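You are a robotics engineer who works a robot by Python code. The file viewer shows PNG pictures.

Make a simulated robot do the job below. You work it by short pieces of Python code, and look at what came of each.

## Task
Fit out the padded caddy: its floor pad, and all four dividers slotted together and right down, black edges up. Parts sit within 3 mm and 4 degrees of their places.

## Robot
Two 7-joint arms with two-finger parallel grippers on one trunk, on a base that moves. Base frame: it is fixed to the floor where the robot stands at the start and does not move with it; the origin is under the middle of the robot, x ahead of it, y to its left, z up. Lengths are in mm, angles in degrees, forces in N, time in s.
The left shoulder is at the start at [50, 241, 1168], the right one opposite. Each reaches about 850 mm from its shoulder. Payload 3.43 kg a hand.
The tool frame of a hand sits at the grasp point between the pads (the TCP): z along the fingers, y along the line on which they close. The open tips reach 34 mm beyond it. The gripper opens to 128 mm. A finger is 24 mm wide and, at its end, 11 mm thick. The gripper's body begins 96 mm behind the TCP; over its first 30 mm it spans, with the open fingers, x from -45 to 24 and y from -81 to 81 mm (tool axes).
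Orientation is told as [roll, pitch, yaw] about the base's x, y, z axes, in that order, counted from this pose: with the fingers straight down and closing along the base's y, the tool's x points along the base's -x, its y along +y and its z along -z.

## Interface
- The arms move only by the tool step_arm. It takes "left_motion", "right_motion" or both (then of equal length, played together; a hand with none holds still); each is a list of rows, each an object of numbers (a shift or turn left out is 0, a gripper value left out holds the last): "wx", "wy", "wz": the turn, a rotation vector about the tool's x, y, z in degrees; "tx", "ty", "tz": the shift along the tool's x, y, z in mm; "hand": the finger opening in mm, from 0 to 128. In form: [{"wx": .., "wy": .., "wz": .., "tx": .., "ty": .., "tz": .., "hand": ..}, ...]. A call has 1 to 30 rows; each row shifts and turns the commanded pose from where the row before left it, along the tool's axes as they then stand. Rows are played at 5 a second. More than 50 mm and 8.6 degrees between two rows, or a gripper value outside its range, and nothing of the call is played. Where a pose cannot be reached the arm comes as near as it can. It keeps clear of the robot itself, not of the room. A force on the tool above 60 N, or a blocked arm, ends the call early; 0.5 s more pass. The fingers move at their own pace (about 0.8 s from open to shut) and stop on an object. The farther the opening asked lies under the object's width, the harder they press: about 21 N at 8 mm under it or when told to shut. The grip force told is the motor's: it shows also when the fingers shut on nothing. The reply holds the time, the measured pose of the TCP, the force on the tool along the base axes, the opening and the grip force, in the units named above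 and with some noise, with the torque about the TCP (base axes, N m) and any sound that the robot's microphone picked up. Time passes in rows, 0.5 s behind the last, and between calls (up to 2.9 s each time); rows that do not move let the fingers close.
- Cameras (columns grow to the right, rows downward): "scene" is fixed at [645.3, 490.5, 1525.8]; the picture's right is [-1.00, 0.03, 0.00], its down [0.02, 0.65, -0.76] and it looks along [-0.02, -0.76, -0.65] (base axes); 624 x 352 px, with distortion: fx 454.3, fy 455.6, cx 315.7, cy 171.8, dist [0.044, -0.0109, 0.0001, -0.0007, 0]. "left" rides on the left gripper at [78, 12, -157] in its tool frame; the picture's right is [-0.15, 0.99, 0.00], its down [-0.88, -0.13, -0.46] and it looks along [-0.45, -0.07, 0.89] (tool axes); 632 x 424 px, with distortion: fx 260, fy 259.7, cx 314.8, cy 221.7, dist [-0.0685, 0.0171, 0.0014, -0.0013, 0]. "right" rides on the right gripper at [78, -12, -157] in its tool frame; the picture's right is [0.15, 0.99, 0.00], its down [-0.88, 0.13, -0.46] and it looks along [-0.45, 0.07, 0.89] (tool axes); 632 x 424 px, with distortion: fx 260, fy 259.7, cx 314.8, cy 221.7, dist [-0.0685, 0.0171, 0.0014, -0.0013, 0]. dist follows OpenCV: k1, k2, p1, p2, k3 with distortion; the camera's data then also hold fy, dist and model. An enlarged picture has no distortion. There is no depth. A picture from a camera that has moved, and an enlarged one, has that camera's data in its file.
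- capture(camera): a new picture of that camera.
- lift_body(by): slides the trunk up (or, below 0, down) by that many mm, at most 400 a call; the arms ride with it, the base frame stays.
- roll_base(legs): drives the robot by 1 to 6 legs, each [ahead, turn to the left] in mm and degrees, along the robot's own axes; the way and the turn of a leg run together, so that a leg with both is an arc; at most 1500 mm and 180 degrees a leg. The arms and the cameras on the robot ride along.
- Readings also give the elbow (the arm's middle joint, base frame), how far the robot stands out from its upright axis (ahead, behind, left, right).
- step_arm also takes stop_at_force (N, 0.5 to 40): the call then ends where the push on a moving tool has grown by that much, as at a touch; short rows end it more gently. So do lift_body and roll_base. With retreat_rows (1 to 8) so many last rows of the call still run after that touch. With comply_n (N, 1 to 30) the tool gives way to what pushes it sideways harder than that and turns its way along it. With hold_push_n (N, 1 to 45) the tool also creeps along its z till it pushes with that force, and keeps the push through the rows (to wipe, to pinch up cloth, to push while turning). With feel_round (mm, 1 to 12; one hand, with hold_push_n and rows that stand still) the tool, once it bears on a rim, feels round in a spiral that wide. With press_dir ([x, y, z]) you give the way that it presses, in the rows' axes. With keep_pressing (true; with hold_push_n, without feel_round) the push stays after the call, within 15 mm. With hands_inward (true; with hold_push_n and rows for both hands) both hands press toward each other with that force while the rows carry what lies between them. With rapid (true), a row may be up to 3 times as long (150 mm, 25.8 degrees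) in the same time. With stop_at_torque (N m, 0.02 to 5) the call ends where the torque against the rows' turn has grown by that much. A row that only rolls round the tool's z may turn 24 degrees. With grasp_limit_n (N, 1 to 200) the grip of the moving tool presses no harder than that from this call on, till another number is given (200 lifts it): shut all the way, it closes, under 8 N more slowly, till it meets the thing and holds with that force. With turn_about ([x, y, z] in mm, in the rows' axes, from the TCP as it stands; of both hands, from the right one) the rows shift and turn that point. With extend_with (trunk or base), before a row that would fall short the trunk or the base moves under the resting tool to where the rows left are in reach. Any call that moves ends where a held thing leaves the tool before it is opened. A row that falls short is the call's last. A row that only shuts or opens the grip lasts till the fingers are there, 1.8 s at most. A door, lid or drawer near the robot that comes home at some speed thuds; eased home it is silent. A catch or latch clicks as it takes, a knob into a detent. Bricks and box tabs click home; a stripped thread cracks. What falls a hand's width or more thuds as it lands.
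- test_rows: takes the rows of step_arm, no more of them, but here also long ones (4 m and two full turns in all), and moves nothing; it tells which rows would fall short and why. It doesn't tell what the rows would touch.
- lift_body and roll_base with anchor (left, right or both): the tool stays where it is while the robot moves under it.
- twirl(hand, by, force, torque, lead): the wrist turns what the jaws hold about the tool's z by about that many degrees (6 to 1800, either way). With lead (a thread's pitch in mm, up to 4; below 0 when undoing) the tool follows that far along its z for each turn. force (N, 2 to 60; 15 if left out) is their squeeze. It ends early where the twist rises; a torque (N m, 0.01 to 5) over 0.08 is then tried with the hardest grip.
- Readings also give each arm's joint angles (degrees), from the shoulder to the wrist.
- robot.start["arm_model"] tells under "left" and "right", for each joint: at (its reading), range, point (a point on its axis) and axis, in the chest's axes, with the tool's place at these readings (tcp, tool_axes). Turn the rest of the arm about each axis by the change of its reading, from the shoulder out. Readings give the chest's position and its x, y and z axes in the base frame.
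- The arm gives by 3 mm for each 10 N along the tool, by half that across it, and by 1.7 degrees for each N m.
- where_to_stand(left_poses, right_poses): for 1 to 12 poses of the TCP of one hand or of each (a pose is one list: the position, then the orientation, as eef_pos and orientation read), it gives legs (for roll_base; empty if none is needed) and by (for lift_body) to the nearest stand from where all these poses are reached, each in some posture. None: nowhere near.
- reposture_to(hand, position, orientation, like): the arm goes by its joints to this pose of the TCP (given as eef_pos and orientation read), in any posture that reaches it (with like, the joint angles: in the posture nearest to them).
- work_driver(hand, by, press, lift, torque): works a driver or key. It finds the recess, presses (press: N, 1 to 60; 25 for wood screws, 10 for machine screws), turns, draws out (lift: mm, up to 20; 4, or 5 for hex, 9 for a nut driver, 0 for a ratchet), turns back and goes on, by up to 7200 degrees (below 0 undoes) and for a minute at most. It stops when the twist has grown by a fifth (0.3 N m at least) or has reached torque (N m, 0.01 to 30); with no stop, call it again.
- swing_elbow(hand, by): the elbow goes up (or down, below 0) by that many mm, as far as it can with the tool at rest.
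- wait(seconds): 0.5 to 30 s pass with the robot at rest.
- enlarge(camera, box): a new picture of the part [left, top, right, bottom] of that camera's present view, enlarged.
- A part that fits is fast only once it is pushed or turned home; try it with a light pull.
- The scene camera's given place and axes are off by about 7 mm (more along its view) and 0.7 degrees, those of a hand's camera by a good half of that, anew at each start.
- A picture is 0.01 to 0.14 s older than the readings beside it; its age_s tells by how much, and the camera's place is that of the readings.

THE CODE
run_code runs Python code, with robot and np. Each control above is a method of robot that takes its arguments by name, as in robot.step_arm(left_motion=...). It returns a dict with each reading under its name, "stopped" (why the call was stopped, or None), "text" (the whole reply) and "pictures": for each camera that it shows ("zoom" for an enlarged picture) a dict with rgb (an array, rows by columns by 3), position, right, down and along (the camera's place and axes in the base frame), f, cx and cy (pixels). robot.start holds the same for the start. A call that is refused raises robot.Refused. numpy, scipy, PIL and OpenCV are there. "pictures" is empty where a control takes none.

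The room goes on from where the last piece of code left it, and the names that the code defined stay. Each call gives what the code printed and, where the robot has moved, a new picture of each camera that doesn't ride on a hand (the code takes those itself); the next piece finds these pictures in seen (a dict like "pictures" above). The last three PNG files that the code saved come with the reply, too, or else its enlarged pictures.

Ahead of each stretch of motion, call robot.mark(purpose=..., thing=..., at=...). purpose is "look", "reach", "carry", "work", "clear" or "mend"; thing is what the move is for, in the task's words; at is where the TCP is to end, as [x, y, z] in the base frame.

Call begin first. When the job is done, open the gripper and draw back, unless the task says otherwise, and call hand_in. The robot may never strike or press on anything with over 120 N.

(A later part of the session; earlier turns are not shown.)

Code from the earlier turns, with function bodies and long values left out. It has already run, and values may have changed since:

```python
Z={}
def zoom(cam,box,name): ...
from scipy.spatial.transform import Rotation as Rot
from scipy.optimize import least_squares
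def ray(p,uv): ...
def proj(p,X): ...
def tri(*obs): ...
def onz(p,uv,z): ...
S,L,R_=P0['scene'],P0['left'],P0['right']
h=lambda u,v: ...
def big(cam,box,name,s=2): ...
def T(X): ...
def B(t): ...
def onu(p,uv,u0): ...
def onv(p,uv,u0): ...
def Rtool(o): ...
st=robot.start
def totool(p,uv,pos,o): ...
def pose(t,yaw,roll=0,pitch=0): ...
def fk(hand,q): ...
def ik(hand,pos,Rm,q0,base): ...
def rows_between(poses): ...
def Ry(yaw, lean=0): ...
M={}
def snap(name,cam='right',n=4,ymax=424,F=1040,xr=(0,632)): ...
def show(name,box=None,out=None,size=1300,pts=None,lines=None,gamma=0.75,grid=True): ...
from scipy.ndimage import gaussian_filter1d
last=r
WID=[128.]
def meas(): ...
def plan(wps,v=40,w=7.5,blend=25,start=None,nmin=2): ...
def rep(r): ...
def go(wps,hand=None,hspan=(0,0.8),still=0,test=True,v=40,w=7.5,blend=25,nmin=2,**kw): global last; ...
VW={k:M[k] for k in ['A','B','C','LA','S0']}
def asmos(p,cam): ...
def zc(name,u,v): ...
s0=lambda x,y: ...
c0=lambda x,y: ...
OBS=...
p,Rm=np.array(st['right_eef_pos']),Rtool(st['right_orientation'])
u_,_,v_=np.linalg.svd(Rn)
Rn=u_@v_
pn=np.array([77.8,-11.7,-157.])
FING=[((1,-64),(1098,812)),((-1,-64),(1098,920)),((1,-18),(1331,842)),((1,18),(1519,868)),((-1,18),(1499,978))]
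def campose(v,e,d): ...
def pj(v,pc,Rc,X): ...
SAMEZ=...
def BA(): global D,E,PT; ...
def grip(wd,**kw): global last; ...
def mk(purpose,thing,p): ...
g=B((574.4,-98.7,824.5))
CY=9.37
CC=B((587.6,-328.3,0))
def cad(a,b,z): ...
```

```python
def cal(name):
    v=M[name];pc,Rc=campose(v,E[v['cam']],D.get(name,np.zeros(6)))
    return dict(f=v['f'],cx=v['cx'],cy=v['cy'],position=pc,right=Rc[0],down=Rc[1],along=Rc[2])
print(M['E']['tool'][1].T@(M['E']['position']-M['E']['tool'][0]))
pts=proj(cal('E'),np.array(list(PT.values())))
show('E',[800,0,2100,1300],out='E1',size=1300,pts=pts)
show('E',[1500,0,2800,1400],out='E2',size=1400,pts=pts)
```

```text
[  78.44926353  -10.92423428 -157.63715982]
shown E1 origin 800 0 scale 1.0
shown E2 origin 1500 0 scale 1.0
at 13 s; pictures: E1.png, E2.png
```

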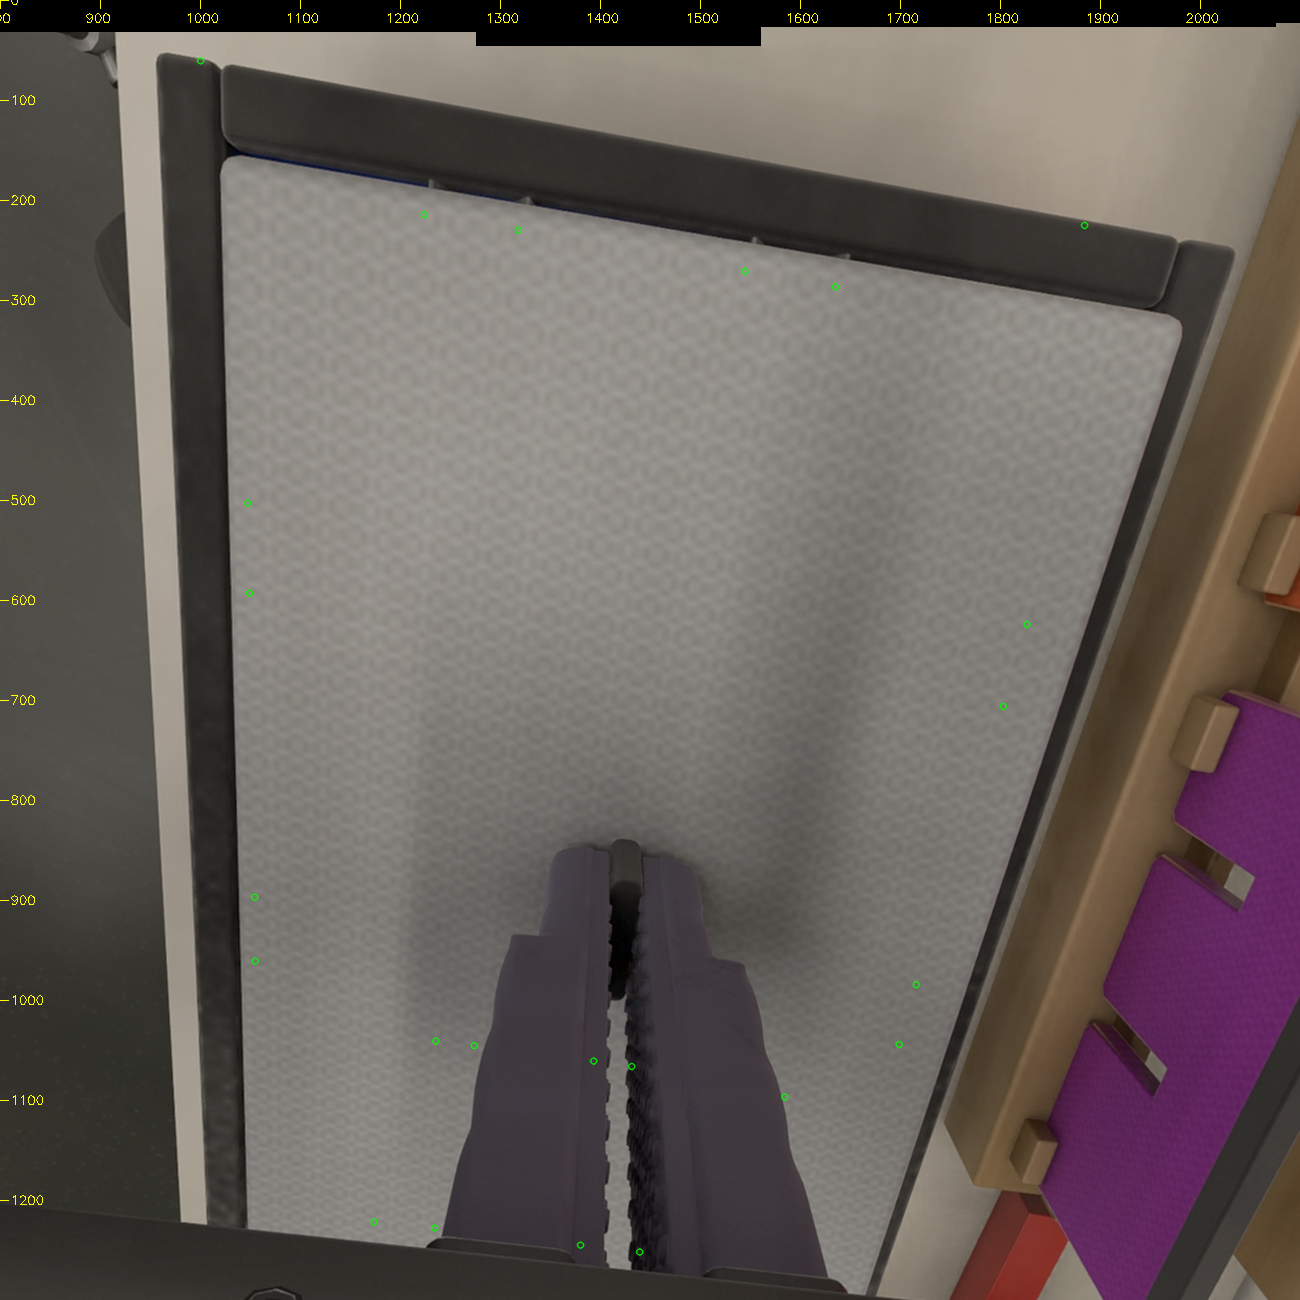

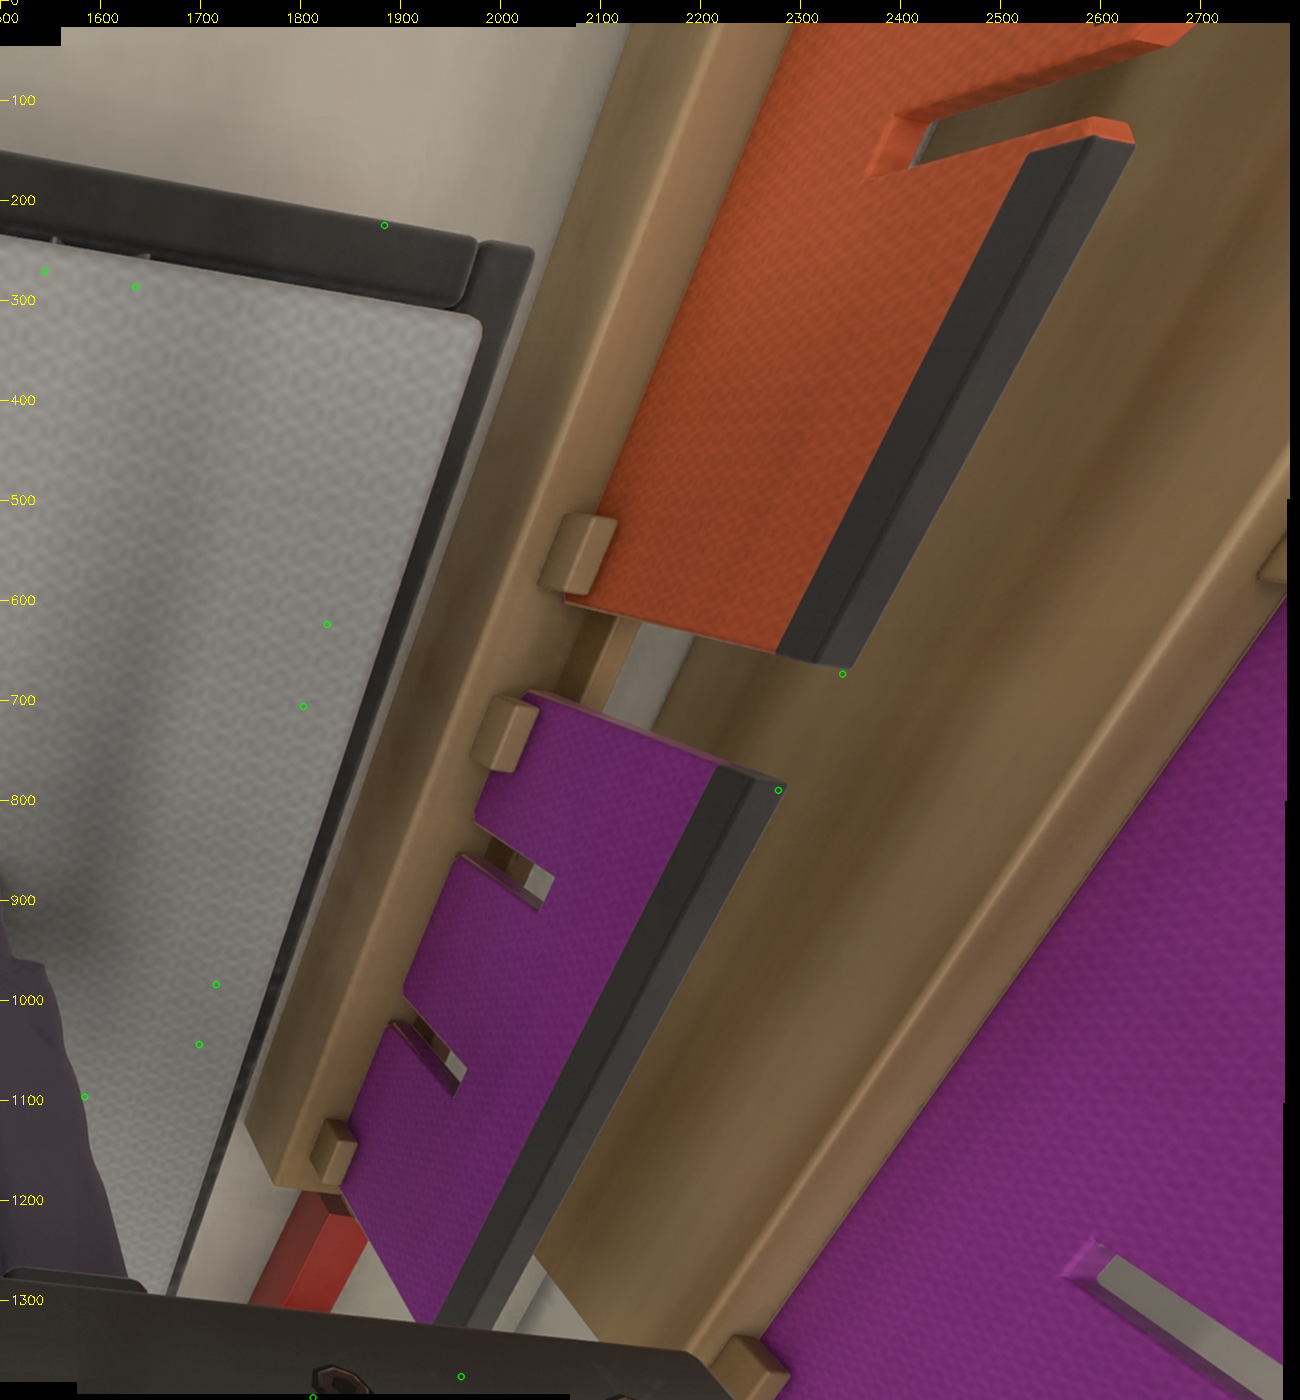

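```python
from scipy.ndimage import map_coordinates
def edge(name,a,b,wd=5,n=40,sign=0):
    img=M[name]['rgb'];a=np.array(a,float);b=np.array(b,float);t=(b-a)/np.linalg.norm(b-a);nn=np.array([-t[1],t[0]])
    s=np.linspace(0,1,n);o=np.arange(-wd-3,wd+3.01,0.25);offs=[]
    for k in s:
        c=a+(b-a)*k
        Pp=c[None,None]+o[:,None,None]*nn+np.arange(-3,4)[None,:,None]*t
        pr=np.stack([map_coordinates(img[...,ch],[Pp[...,1],Pp[...,0]],order=1,output=float).mean(1) for ch in range(3)],1)
        gr=gaussian_filter1d(pr,3,axis=0,order=1)
        gm=np.linalg.norm(gr,axis=1) if sign==0 else sign*gr.sum(1)
        gm[:12]=0;gm[-12:]=0
        offs.append(o[gm.argmax()])
    offs=np.array(offs)
    so=least_squares(lambda x:x[0]+(x[1]-x[0])*s-offs,[np.median(offs)]*2,loss='cauchy',f_scale=.5)
    return a+nn*so.x[0],b+nn*so.x[1],float(np.median(np.abs(so.fun)))
def C_(X):
    t=np.radians(CY);d=np.array(X)-CC;return np.array([d[0]*np.cos(t)+d[1]*np.sin(t),-d[0]*np.sin(t)+d[1]*np.cos(t),d[2]]).round(2)
def onzz(p,uv,z):
    o,d=ray(p,uv);return o+d*(z-o[2])/d[2]
def ez(name,a,b,zs,lab='',**k):
    a,b,e=edge(name,a,b,**k);c=cal(name)
    print(lab,name,a.round(1),b.round(1),round(e,2),[(C_(onzz(c,a,z))[:2],C_(onzz(c,b,z))[:2]) for z in zs])
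zs=[892,896]
ez('B',(100,269),(280,294),zs,'N out')
ez('B',(300,961),(1050,1042),zs,'F out')
ez('A',(200,438),(790,766),zs,'F out')
ez('B',(80,505),(240,895),zs,'E out')
ez('B',(1029,470),(1049,990),zs,'W in')
ez('C',(692,480),(810,1190),zs,'W in')
ez('B',(100,318),(380,357),zs,'N in')
ez('E',(958,80),(1006,1200),zs,'N out')
ez('E',(2030,270),(1672,1280),zs,'F out')
ez('E',(1050,69),(1960,234),zs,'W out')
zp=786+ (cal('E')['position'][2]-cal('D')['position'][2]);print(zp)
ez('E',(1021,200),(1046,1200),[zp],'pad N')
ez('E',(1975,350),(1668,1280),[zp],'pad F')
ez('E',(1060,160),(1950,312),[zp],'pad W')
print(T(onzz(cal('D'),(1021,155),786)),T(onzz(cal('D'),(1985,318),786)),T(onzz(cal('D'),(2182,181),778.8)))
```

```text
N out B [100.3 267.2] [280.1 293.2] 0.11 [(array([-95.53, -98.12]), array([-95.44, -57.21])), (array([-95.54, -93.87]), array([-95.45, -53.51]))]
F out B [300.  961.4] [1050.1 1040.7] 0.29 [(array([  93.12, -116.87]), array([ 92.34, 120.78])), (array([  90.59, -112.37]), array([ 89.82, 122.1 ]))]
F out A [199.1 439.7] [789.3 767.3] 0.38 [(array([  93.51, -116.42]), array([ 92.75, 117.3 ])), (array([  91.23, -112.93]), array([ 90.46, 118.73]))]
E out B [ 77.1 506.2] [238.7 895.6] 0.08 [(array([ -39.32, -127.37]), array([  71.59, -127.64])), (array([ -40.08, -122.72]), array([  69.35, -123.  ]))]
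W in B [1028.4  470. ] [1047.1  990.1] 0.95 [(array([-79.33, 120.76]), array([ 73.25, 120.4 ])), (array([-79.55, 122.08]), array([ 70.99, 121.73]))]
W in C [690.  480.3] [ 810.2 1190. ] 0.08 [(array([-80.08, 121.73]), array([ 40.8 , 121.52])), (array([-80.5 , 124.24]), array([ 37.28, 124.03]))]
N in B [100.1 317. ] [380.1 356.3] 0.05 [(array([ -84.79, -102.64]), array([-84.72, -37.44])), (array([-84.94, -98.33]), array([-84.87, -34.  ]))]
N out E [956.3  80.1] [1005.6 1200. ] 0.09 [(array([-92.9 , 126.68]), array([ -93.  , -110.96])), (array([-91.39, 125.91]), array([ -91.49, -107.46]))]
F out E [2030.6  270.2] [1678.8 1282.4] 0.29 [(array([ 94.76, 127.16]), array([  94.24, -112.86])), (array([ 92.91, 126.38]), array([  92.39, -109.33]))]
W out E [1050.3   67.4] [1960.   233.7] 0.06 [(array([-77.36, 130.57]), array([ 80.36, 130.45])), (array([-76.12, 129.73]), array([ 78.76, 129.61]))]
912.8587542996056
pad N E [1020.5  200. ] [1046.5 1200. ] 0.08 [(array([-75.81, 109.15]), array([-75.17, -91.24]))]
pad F E [1976.8  350.6] [1669.6 1280.5] 0.06 [(array([ 80.81, 111.27]), array([ 82.13, -94.17]))]
pad W E [1060.3  158.5] [1950.2  311.1] 0.06 [(array([-69.56, 115.33]), array([ 74.37, 115.93]))]
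[ 461.8 -178.6  786. ] [459.5 -22.6 786. ] [435.7   4.4 778.8]
at 13 s; pictures: none, as the robot has not moved
```

```python
Rp=Ry(CY-90-0.3)
go([(cad(-2.1,-1.4,945),Rp),(cad(-2.1,-1.4,915),Rp)],v=6,blend=3,stop_at_force=5)
snap('F',ymax=320,xr=(150,520));M['F']['tool']=meas()
show('F',[800,0,2200,1350],size=1400)
```

```text
t 14.9 stopped: None | T [ 588.1 -330.3  915.6] ori [-0.1, -0.3, -80.8] F [-0.4  0.3 -0.3] M [-0.03, 0.0, -0.03] w 5.1 21.0 | cmd [ 585.5 -329.7  915. ] chest z 1165.1 elbow [ 327.4 -475.1 1165.7] q [89.4, 122.2, -92.8, 128.2, -91.9, 87.4, -57.9]
   > right joints allow a turn about the tool's z of: [230.0, -110.0]
F 12 (1966, 2830, 3) [ 607.3 -163.4 1071.8] [0. 0. 0.]
shown F origin 800 0 scale 1.0
at 15 s; pictures: scene, F.png
```

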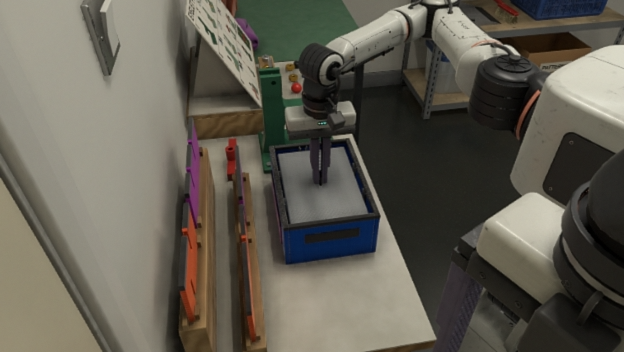

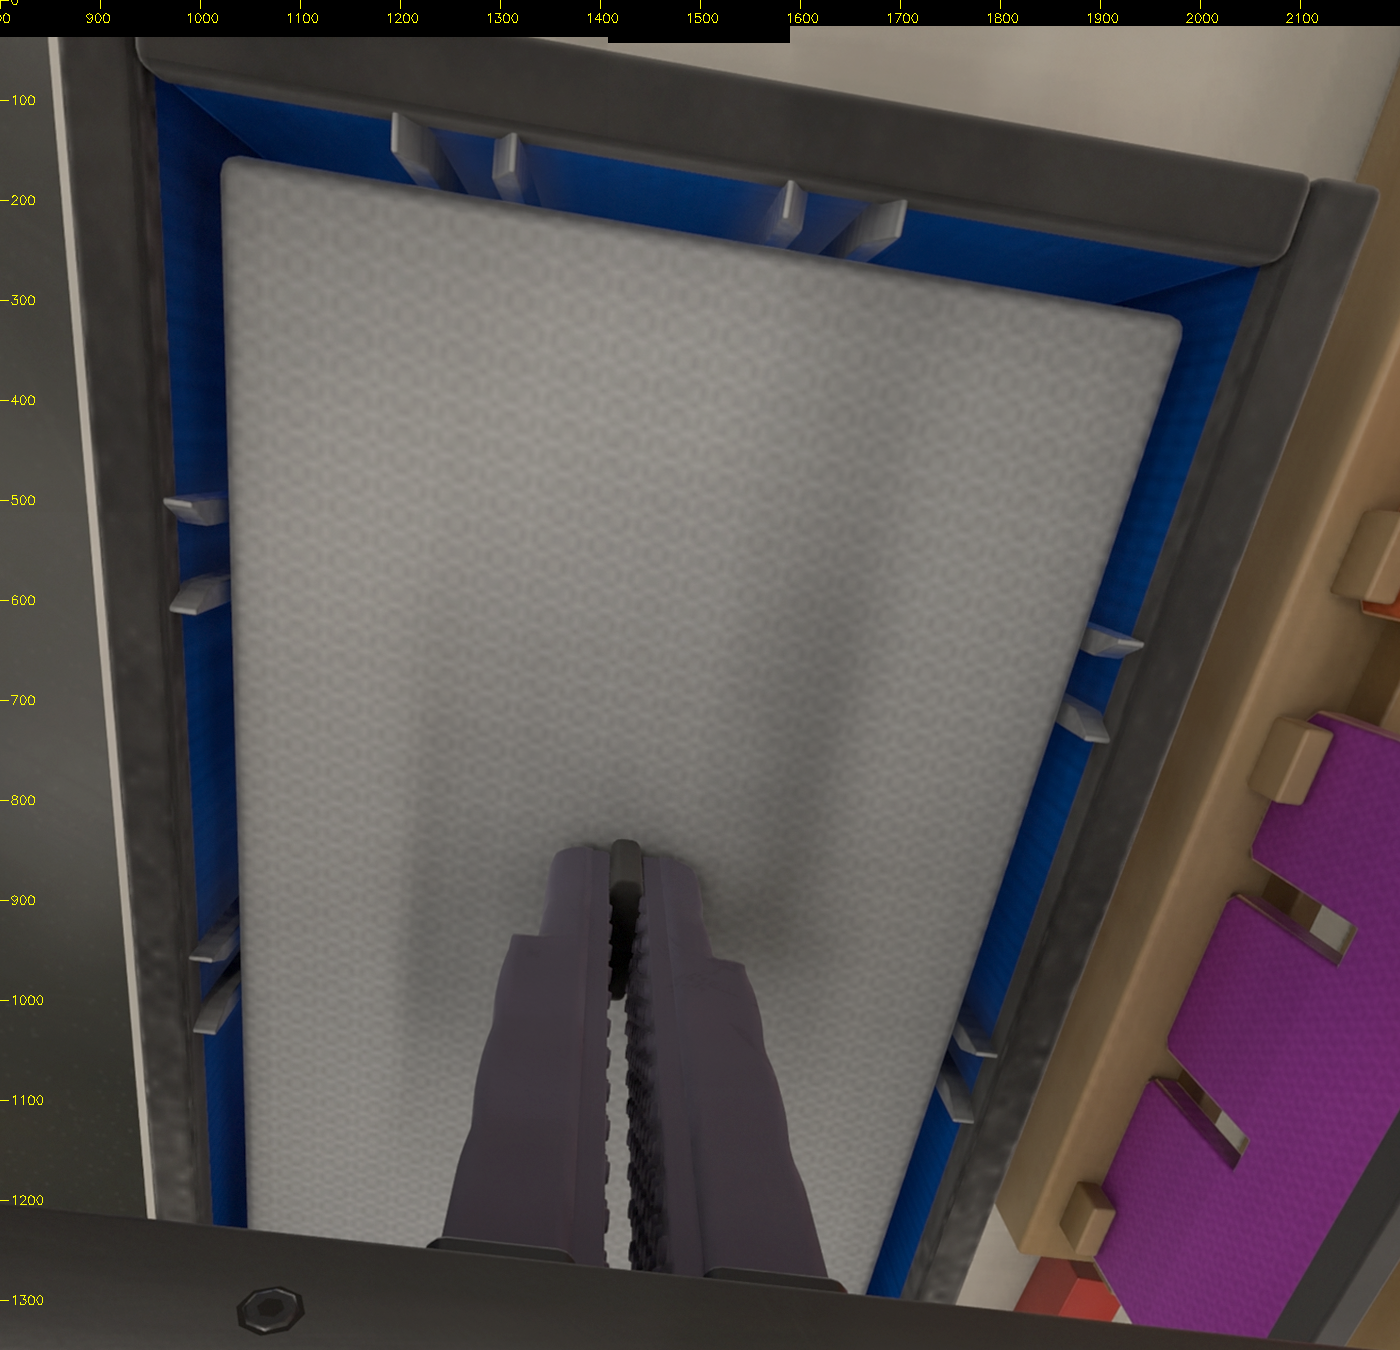

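```python
go([(cad(-2.1,-1.2,832),Rp)],v=5,stop_at_force=5,still=2)
snap('G',ymax=320,xr=(100,600));M['G']['tool']=meas()
show('G',[500,0,2700,1350],size=1600)
```

```text
t 19.2 stopped: None | T [ 588.2 -330.1  833.5] ori [0.0, -0.2, -80.8] F [0.1 0.5 1.3] M [0.17, 0.01, 0.03] w 5.1 21.2 | cmd [ 585.5 -329.5  832. ] chest z 1165.3 elbow [ 344.4 -474.2 1169.5] q [85.8, 118.6, -108.0, 124.9, -101.1, 71.2, -56.1]
   > right_mean force: [-0.37, 0.25, 2.04]
   > right joints allow a turn about the tool's z of: [230.0, -110.0]
G 16 (1966, 2830, 3) [ 605.9 -163.8  989.9] [0. 0. 0.]
shown G origin 500 0 scale 0.7273
at 19 s; pictures: scene, G.png
```

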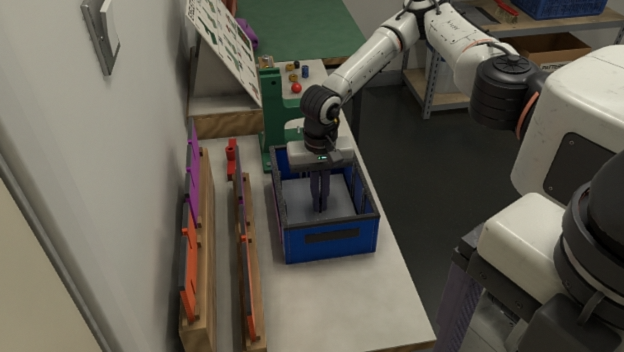

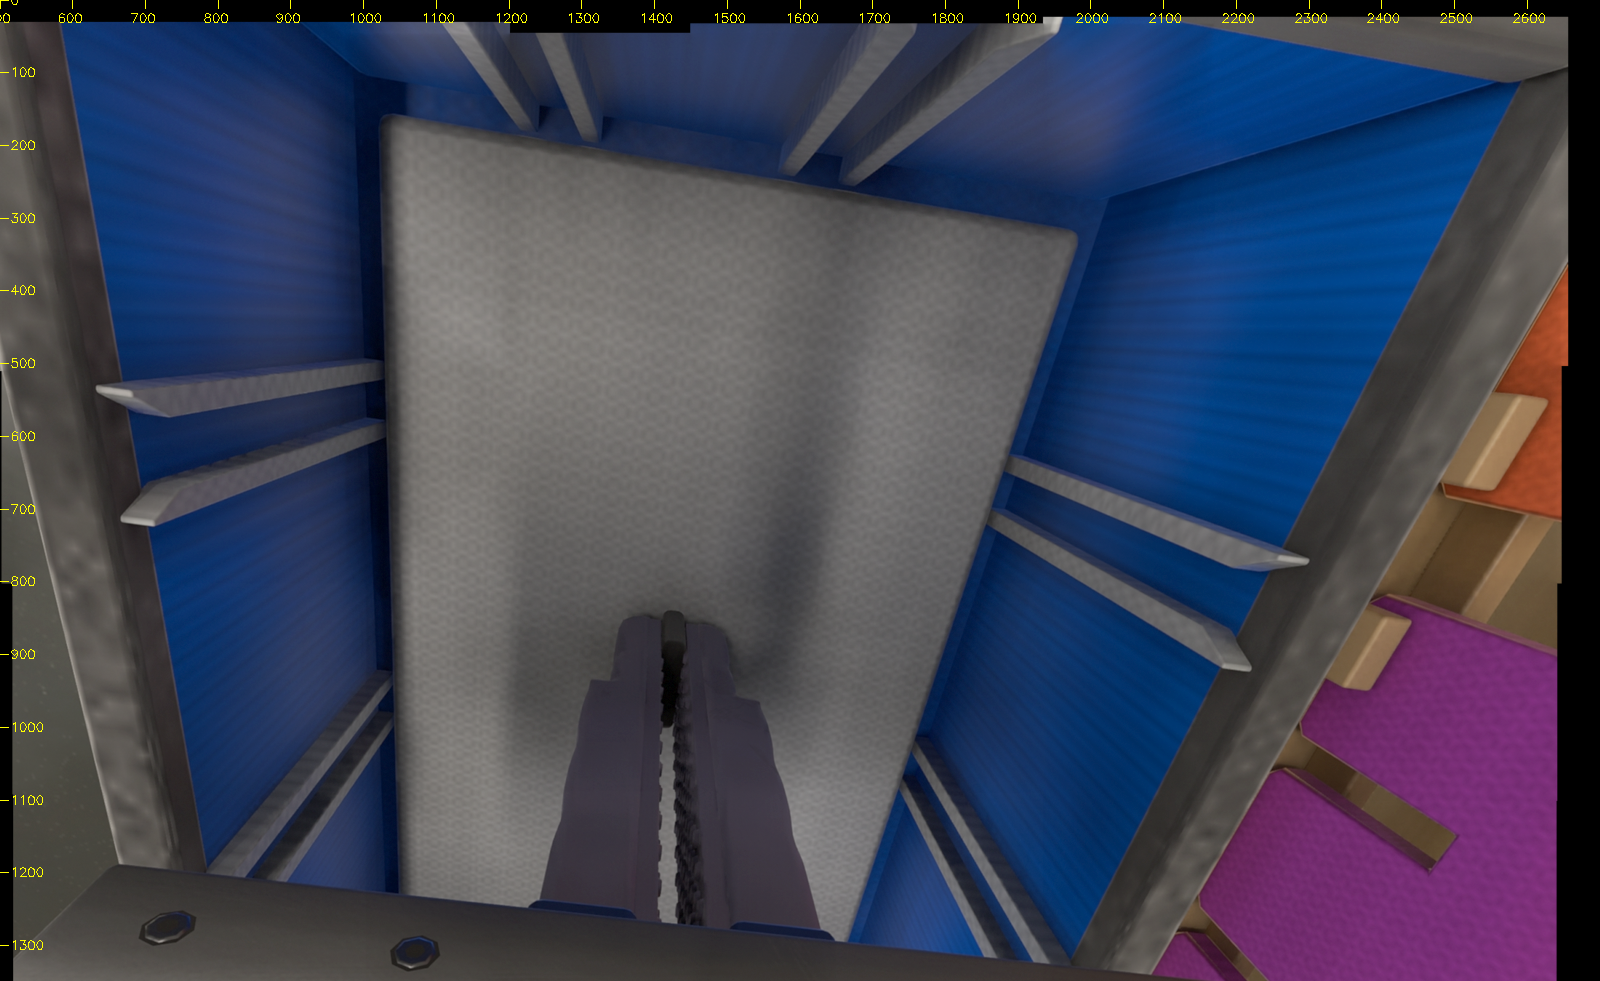

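```python
ez('G',(1022,200),(1047,1200),[793.5],'pad N')
ez('G',(1975,350),(1669,1280),[793.5],'pad F')
ez('G',(1060,161),(1950,313),[793.5],'pad W')
gq=lambda x,y:(500+x/0.7273,y/0.7273)
print('floor corners',C_(onzz(cal('G'),gq(1109,198),786.5)),C_(onzz(cal('G'),gq(354,70),786.5)))
print('ribs',[C_(onzz(cal('G'),gq(*a),888)) for a in [(131,393),(154,523),(1277,559),(1223,666)]])
M['L0']=VW['L0'];M['R0']=VW['R0']
c=cal('L0')
for n,uv in [('skirt foot',(472,296)),('skirt foot2',(262,355)),('frame foot',(490,291)),('door foot',(706,293))]:print(n,T(onzz(c,zc('l_skirt',*h(*uv)),0)))
us=T(onzz(c,zc('l_skirt',*h(472,296)),0))[0]
a=onu(c,zc('l_skirt',*h(507,398)),us);print('skirt face top',T(a))
for du in (0,5,10):
    a=onu(c,zc('l_skirt',*h(520,438)),us+du);print(T(a),T(onzz(c,zc('l_skirt',*h(523,460)),a[2])))
print('gap floor/wall',T(onzz(c,zc('l_skirt',*h(491,335)),0)))
print('wall pt',tri((c,zc('l_skirt',*h(523,460))),(cal('LA'),(1145,751))))
print('door',T(tri((c,zc('l_skirt',*h(1057,189))),(cal('LA'),(1287,776)),(cal('A'),(1386,892)))[0]))
cs=cal('S0')
for uw in [890,895,900,905]:
    print('switch',T(onu(cs,s0(360,440),uw)),T(onu(cs,s0(271,168),uw)),T(onu(cs,s0(385,433),uw-8)),T(onu(cs,s0(425,317),uw-8)))
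show('LA',[1000,640,1320,860],out='LAw',size=1280)
show('S0',[800,250,1100,750],out='Sw',size=1000)
```

```text
pad N G [1020.3  200. ] [1046.8 1200. ] 0.07 [(array([-78.01, 107.78]), array([-78.65, -92.45]))]
pad F G [1976.7  350.6] [1669.6 1280.2] 0.08 [(array([ 78.72, 108.79]), array([ 78.41, -96.48]))]
pad W G [1060.2  159.9] [1950.4  310.8] 0.37 [(array([-71.69, 113.75]), array([ 72.33, 113.53]))]
floor corners [ 85.51 121.53 786.5 ] [-85.1  121.38 786.5 ]
ribs [array([-79.78,  64.48, 888.  ]), array([-79.67,  47.37, 888.  ]), array([ 79.8 ,  64.21, 888.  ]), array([ 79.98,  47.33, 888.  ])]
skirt foot [872.8  55.4   0. ]
skirt foot2 [872.7  -8.4   0. ]
frame foot [872.8  60.8   0. ]
door foot [891.8 121.5   0. ]
skirt face top [872.8  55.5  85.2]
[872.8  55.4 116. ] [879.3  54.7 116. ]
[877.8  55.7 103.8] [884.3  55.  103.8]
[882.8  56.1  91.6] [889.4  55.4  91.6]
gap floor/wall [886.2  57.9   0. ]
wall pt (array([868.3, 186.2,  95.4]), [1.6, 1.6])
door [891.9 225.9  -4.8]
switch [ 890.  -155.  1247.5] [ 890.  -156.3 1332.4] [ 882.  -154.9 1249.3] [ 882.  -236.6 1250.3]
switch [ 895.  -170.6 1239.6] [ 895.  -171.9 1326.9] [ 887.  -171.2 1241.1] [ 887.  -255.4 1242.1]
switch [ 900.  -186.2 1231.7] [ 900.  -187.6 1321.4] [ 892.  -187.6 1232.8] [ 892.  -274.2 1233.8]
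switch [ 905.  -201.8 1223.7] [ 905.  -203.2 1315.9] [ 897.  -203.9 1224.5] [ 897.  -293.  1225.6]
shown LAw origin 1000 640 scale 4.0
shown Sw origin 800 250 scale 2.0
at 19 s; pictures: LAw.png, Sw.png
```

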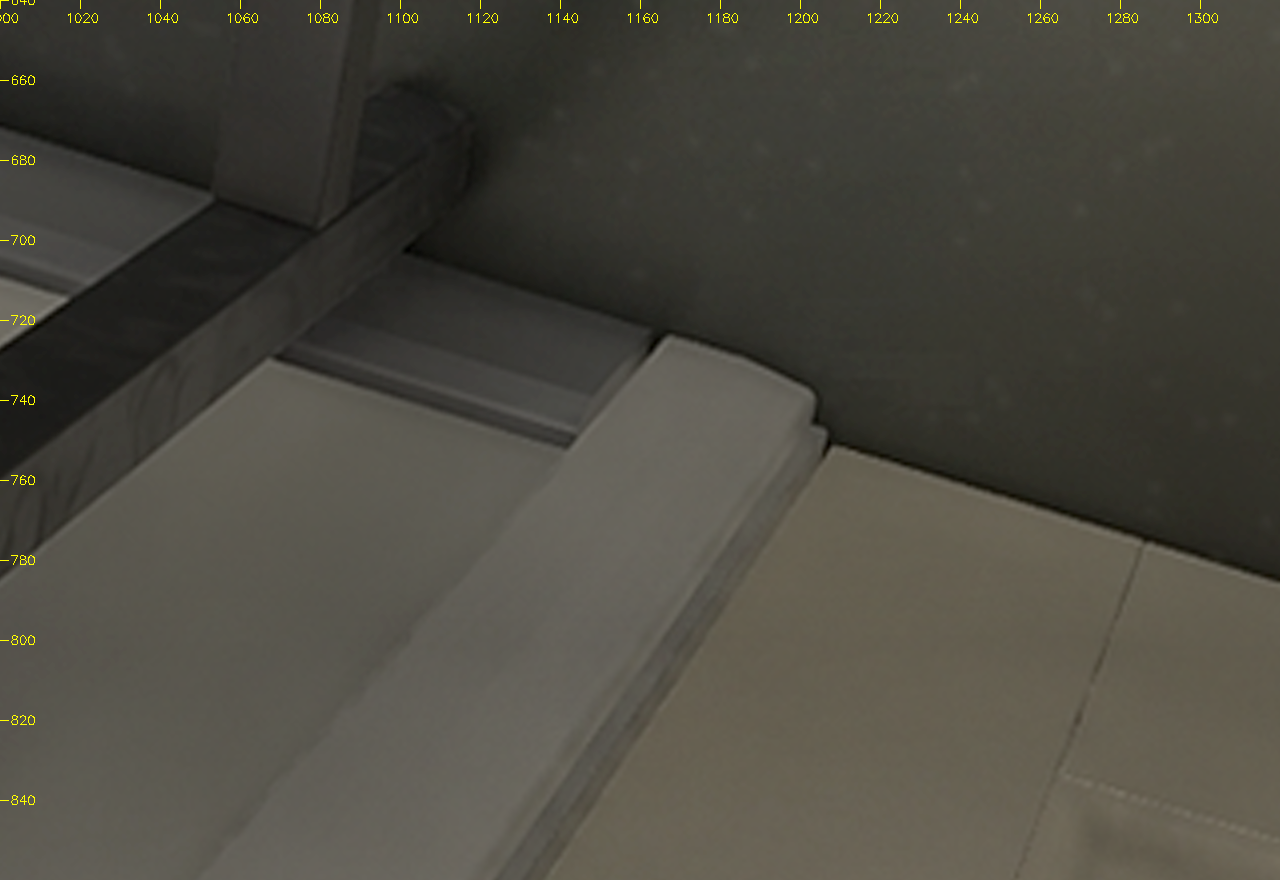

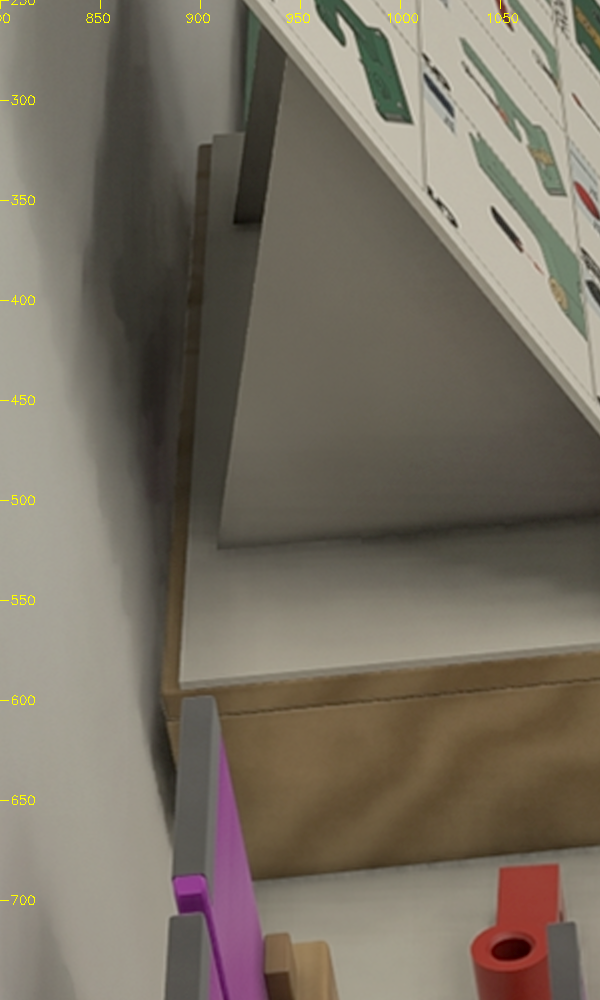

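```python
def zsnap(name,cam,box):
    p=dict(robot.enlarge(camera=cam,box=[int(b) for b in box])['pictures']['zoom']);p['cam']=cam;M[name]=p
    if cam=='right':p['tool']=meas()
    return p
zsnap('sg','scene',[265,85,385,215])
p,Rm=meas()
def boxl(x0,x1,y0,y1,z0,z1):
    c=np.array([[x,y,z] for x in (x0,x1) for y in (y0,y1) for z in (z0,z1)],float)
    return [(c[i],c[j]) for i in range(8) for j in range(i) if bin(i^j).count('1')==1]
ls=[proj(cal('sg'),[p+Rm@a,p+Rm@b]) for a,b in boxl(-24,24,-66,66,-150,-96)]
show('sg',[150,0,480,350],size=1050,lines=ls)
zsnap('sr','scene',[170,295,215,340]);show('sr',size=1248)
zsnap('lr','left',[95,215,150,250]);show('lr',size=1264)
pc=pn+Rn.T@E['right'][:3];Rc=Rot.from_rotvec(E['right'][3:],degrees=True).as_matrix()@Rn
ct=dict(f=1040.,cx=1415,cy=983,position=pc,right=Rc[0],down=Rc[1],along=Rc[2])
for uv in [(655,1188),(458,1378),(2200,1355)]:
    O,d=ray(ct,uv);print([(O+d*(x-O[0])/d[0]).round(1) for x in (20,24)])
```

```text
shown sg origin 150 0 scale 3.0
shown sr origin 0 0 scale 2.0
shown lr origin 0 0 scale 2.0
[array([ 20. , -66.7, -93.3]), array([ 24. , -63.2, -97.7])]
[array([  20. ,  -66.7, -113.2]), array([  24. ,  -63.2, -116.3])]
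[array([ 20. ,  69.4, -93. ]), array([ 24. ,  64.2, -97.4])]
at 19 s; pictures: sg.png, sr.png, lr.png
```

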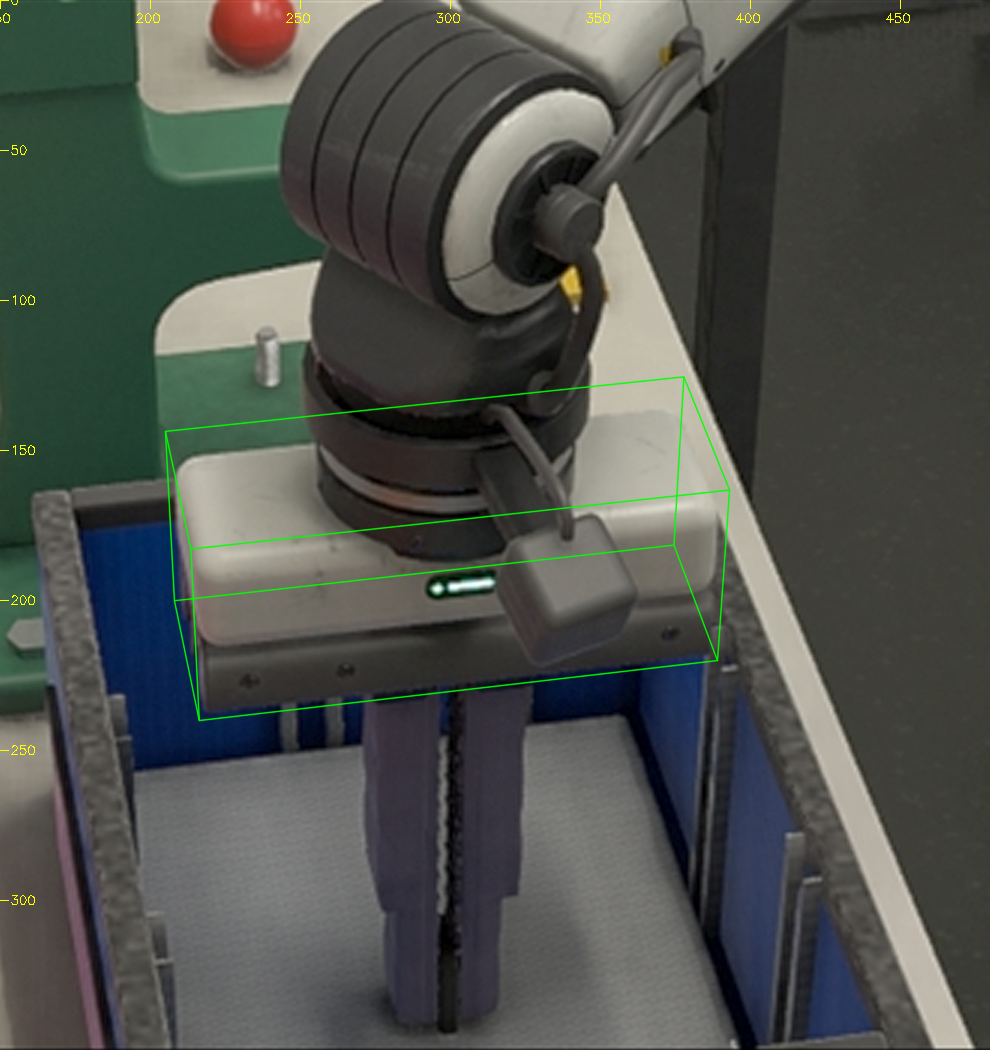

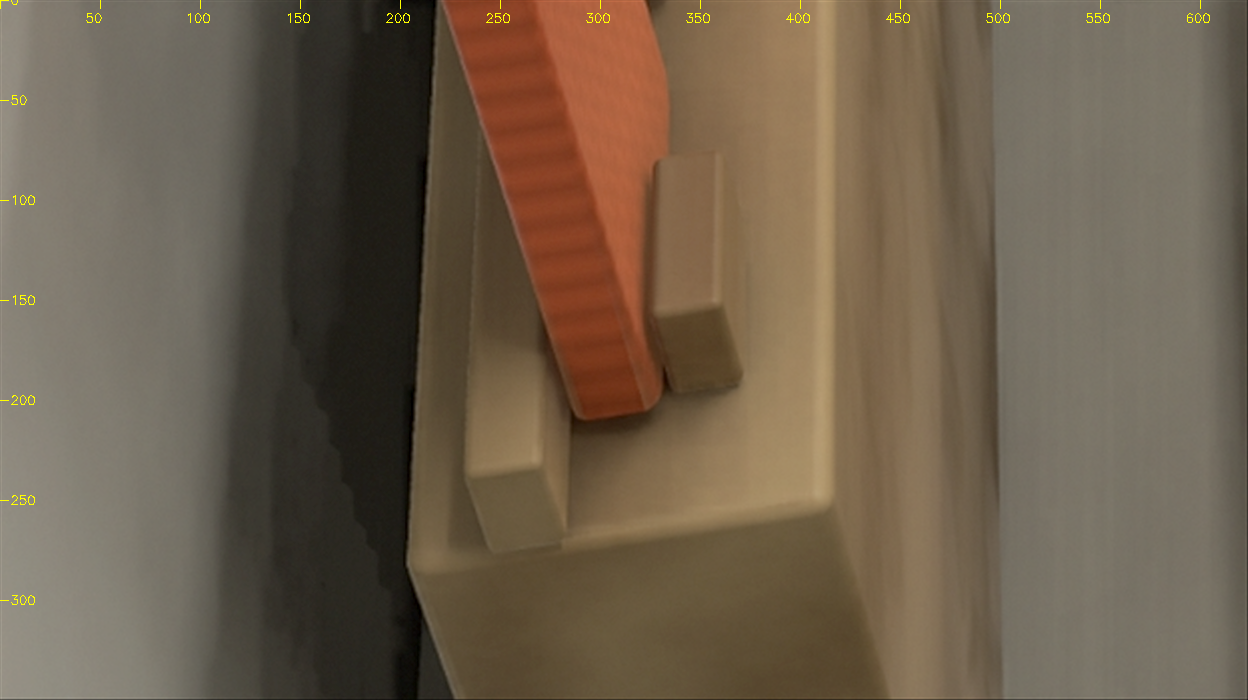

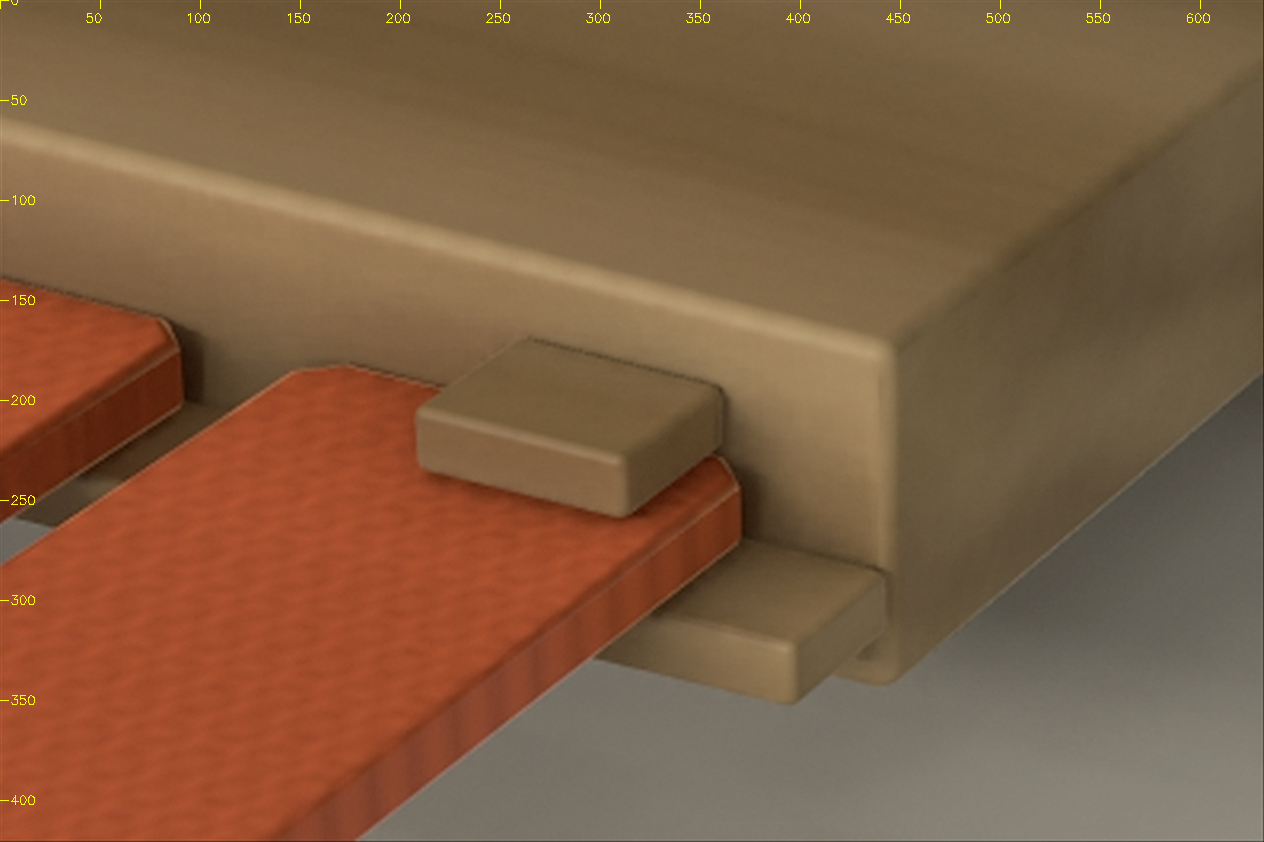

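```python
c=cal('sr');zb=904.3
q=lambda x,y:(x/2,y/2)
a=onzz(c,q(567,541),zb);b=onzz(c,q(671,393),zb)
print('strip inner foot',T(a),'block inner foot',T(b),'block outer foot',T(onzz(c,q(743,384),zb)),'strip outer foot',T(onzz(c,q(492,553),zb)))
at=onv(c,q(540,464),T(a)[1]);bt=onv(c,q(651,313),T(b)[1])
print('tops',T(at),T(bt),T(onv(c,q(723,304),T(b)[1])),T(onv(c,q(465,474),T(a)[1])))
print('div',T(onzz(c,q(571,412),zb+3)),T(onzz(c,q(643,404),zb+3)))
print('block',T(onzz(c,q(408,570),zb)),T(onzz(c,q(833,508),zb)))
c=cal('lr')
a=onzz(c,q(723,388),zb);print(T(a),T(onv(c,q(626,458),T(a)[1])),T(onv(c,q(627,519),T(a)[1])),T(onzz(c,q(723,448),zb)))
a=onzz(c,q(886,570),zb);print(T(a),T(onv(c,q(795,643),T(a)[1])),T(onv(c,q(794,706),T(a)[1])))
print('div',T(onzz(c,q(741,485),zb+3)),T(onzz(c,q(741,541),zb+3)))
```

```text
strip inner foot [841.9  -6.  904.3] block inner foot [832.7 -20.4 904.3] block outer foot [825.8 -20.3 904.3] strip outer foot [848.9  -5.8 904.3]
tops [842.1  -6.  917.7] [832.2 -20.4 918.1] [825.5 -20.4 917.9] [848.9  -6.  917.8]
div [841.5 -18.  907.3] [834.7 -17.7 907.3]
block [856.7  -5.3 904.3] [816.9  -5.3 904.3]
[827.7 -21.  904.3] [827.6 -21.  917.5] [834.3 -21.  917.5] [834.5 -21.  904.3]
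[843.7  -6.5 904.3] [843.5  -6.5 917.5] [850.6  -6.5 917.7]
div [835.7 -17.5 907.3] [842.1 -17.6 907.3]
at 19 s; pictures: none, as the robot has not moved
```

```python
RY=9.22
def Rl(lean,yaw=RY-90):
    t=np.radians(RY);v=np.array([-np.sin(t),np.cos(t),0])
    return Rot.from_rotvec(-v*np.radians(lean)).as_matrix()@Rtool([0,0,yaw])
mk('clear','floor pad',cad(0,0,950))
grip(30)
foot=B((840.7+0.6,-325.3,904.5));R6=Rl(6);ax=-R6[:,2]
mk('reach','long purple divider',foot+ax*94)
go([(cad(-2,-1,950),Rp),(cad(70,0,1060),Rl(2)),(foot+ax*168,R6),(foot+ax*150,R6)],hand=42,hspan=(0.3,1),v=40,blend=30)
snap('H',ymax=320);M['H']['tool']=meas()
pts=proj(cal('H'),np.array(list(PT.values())))
show('H',[50,0,1950,1350],size=1900,pts=pts)
zsnap('sg','scene',[60,0,300,230]);show('sg',[100,0,520,350],size=1260)
```

```text
t 20.0 stopped: None | T [ 586.6 -329.5  830.9] ori [-0.1, -0.2, -80.8] F [-0.5  0.7 -0.4] M [0.0, -0.01, 0.01] w 30.7 0.2 | cmd [ 585.5 -329.5  832. ] chest z 1165.3 elbow [ 343.3 -474.3 1168.5] q [85.8, 118.5, -108.2, 124.8, -101.2, 71.1, -56.1]
   > right_mean force: [0.13, -0.22, 1.15]
   > right joints allow a turn about the tool's z of: [230.0, -110.0]
t 23.2 stopped: None | T [ 828.1 -324.6 1054.1] ori [6.0, -0.4, -80.7] F [ 1.   0.  -0.8] M [-0.02, -0.06, 0.02] w 42.2 0.1 | cmd [ 825.6 -325.5 1053.7] chest z 1168.6 elbow [ 534.4 -400.3 1174.7] q [85.2, 79.8, -61.0, 75.0, -99.9, 107.6, -71.5]
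   > right joints allow a turn about the tool's z of: [240.0, -100.0]
H 20 (1966, 2830, 3) [ 826.5 -124.7 1209.3] [0. 0. 0.]
shown H origin 50 0 scale 1.0
shown sg origin 100 0 scale 3.0
at 23 s; pictures: scene, H.png, sg.png
```

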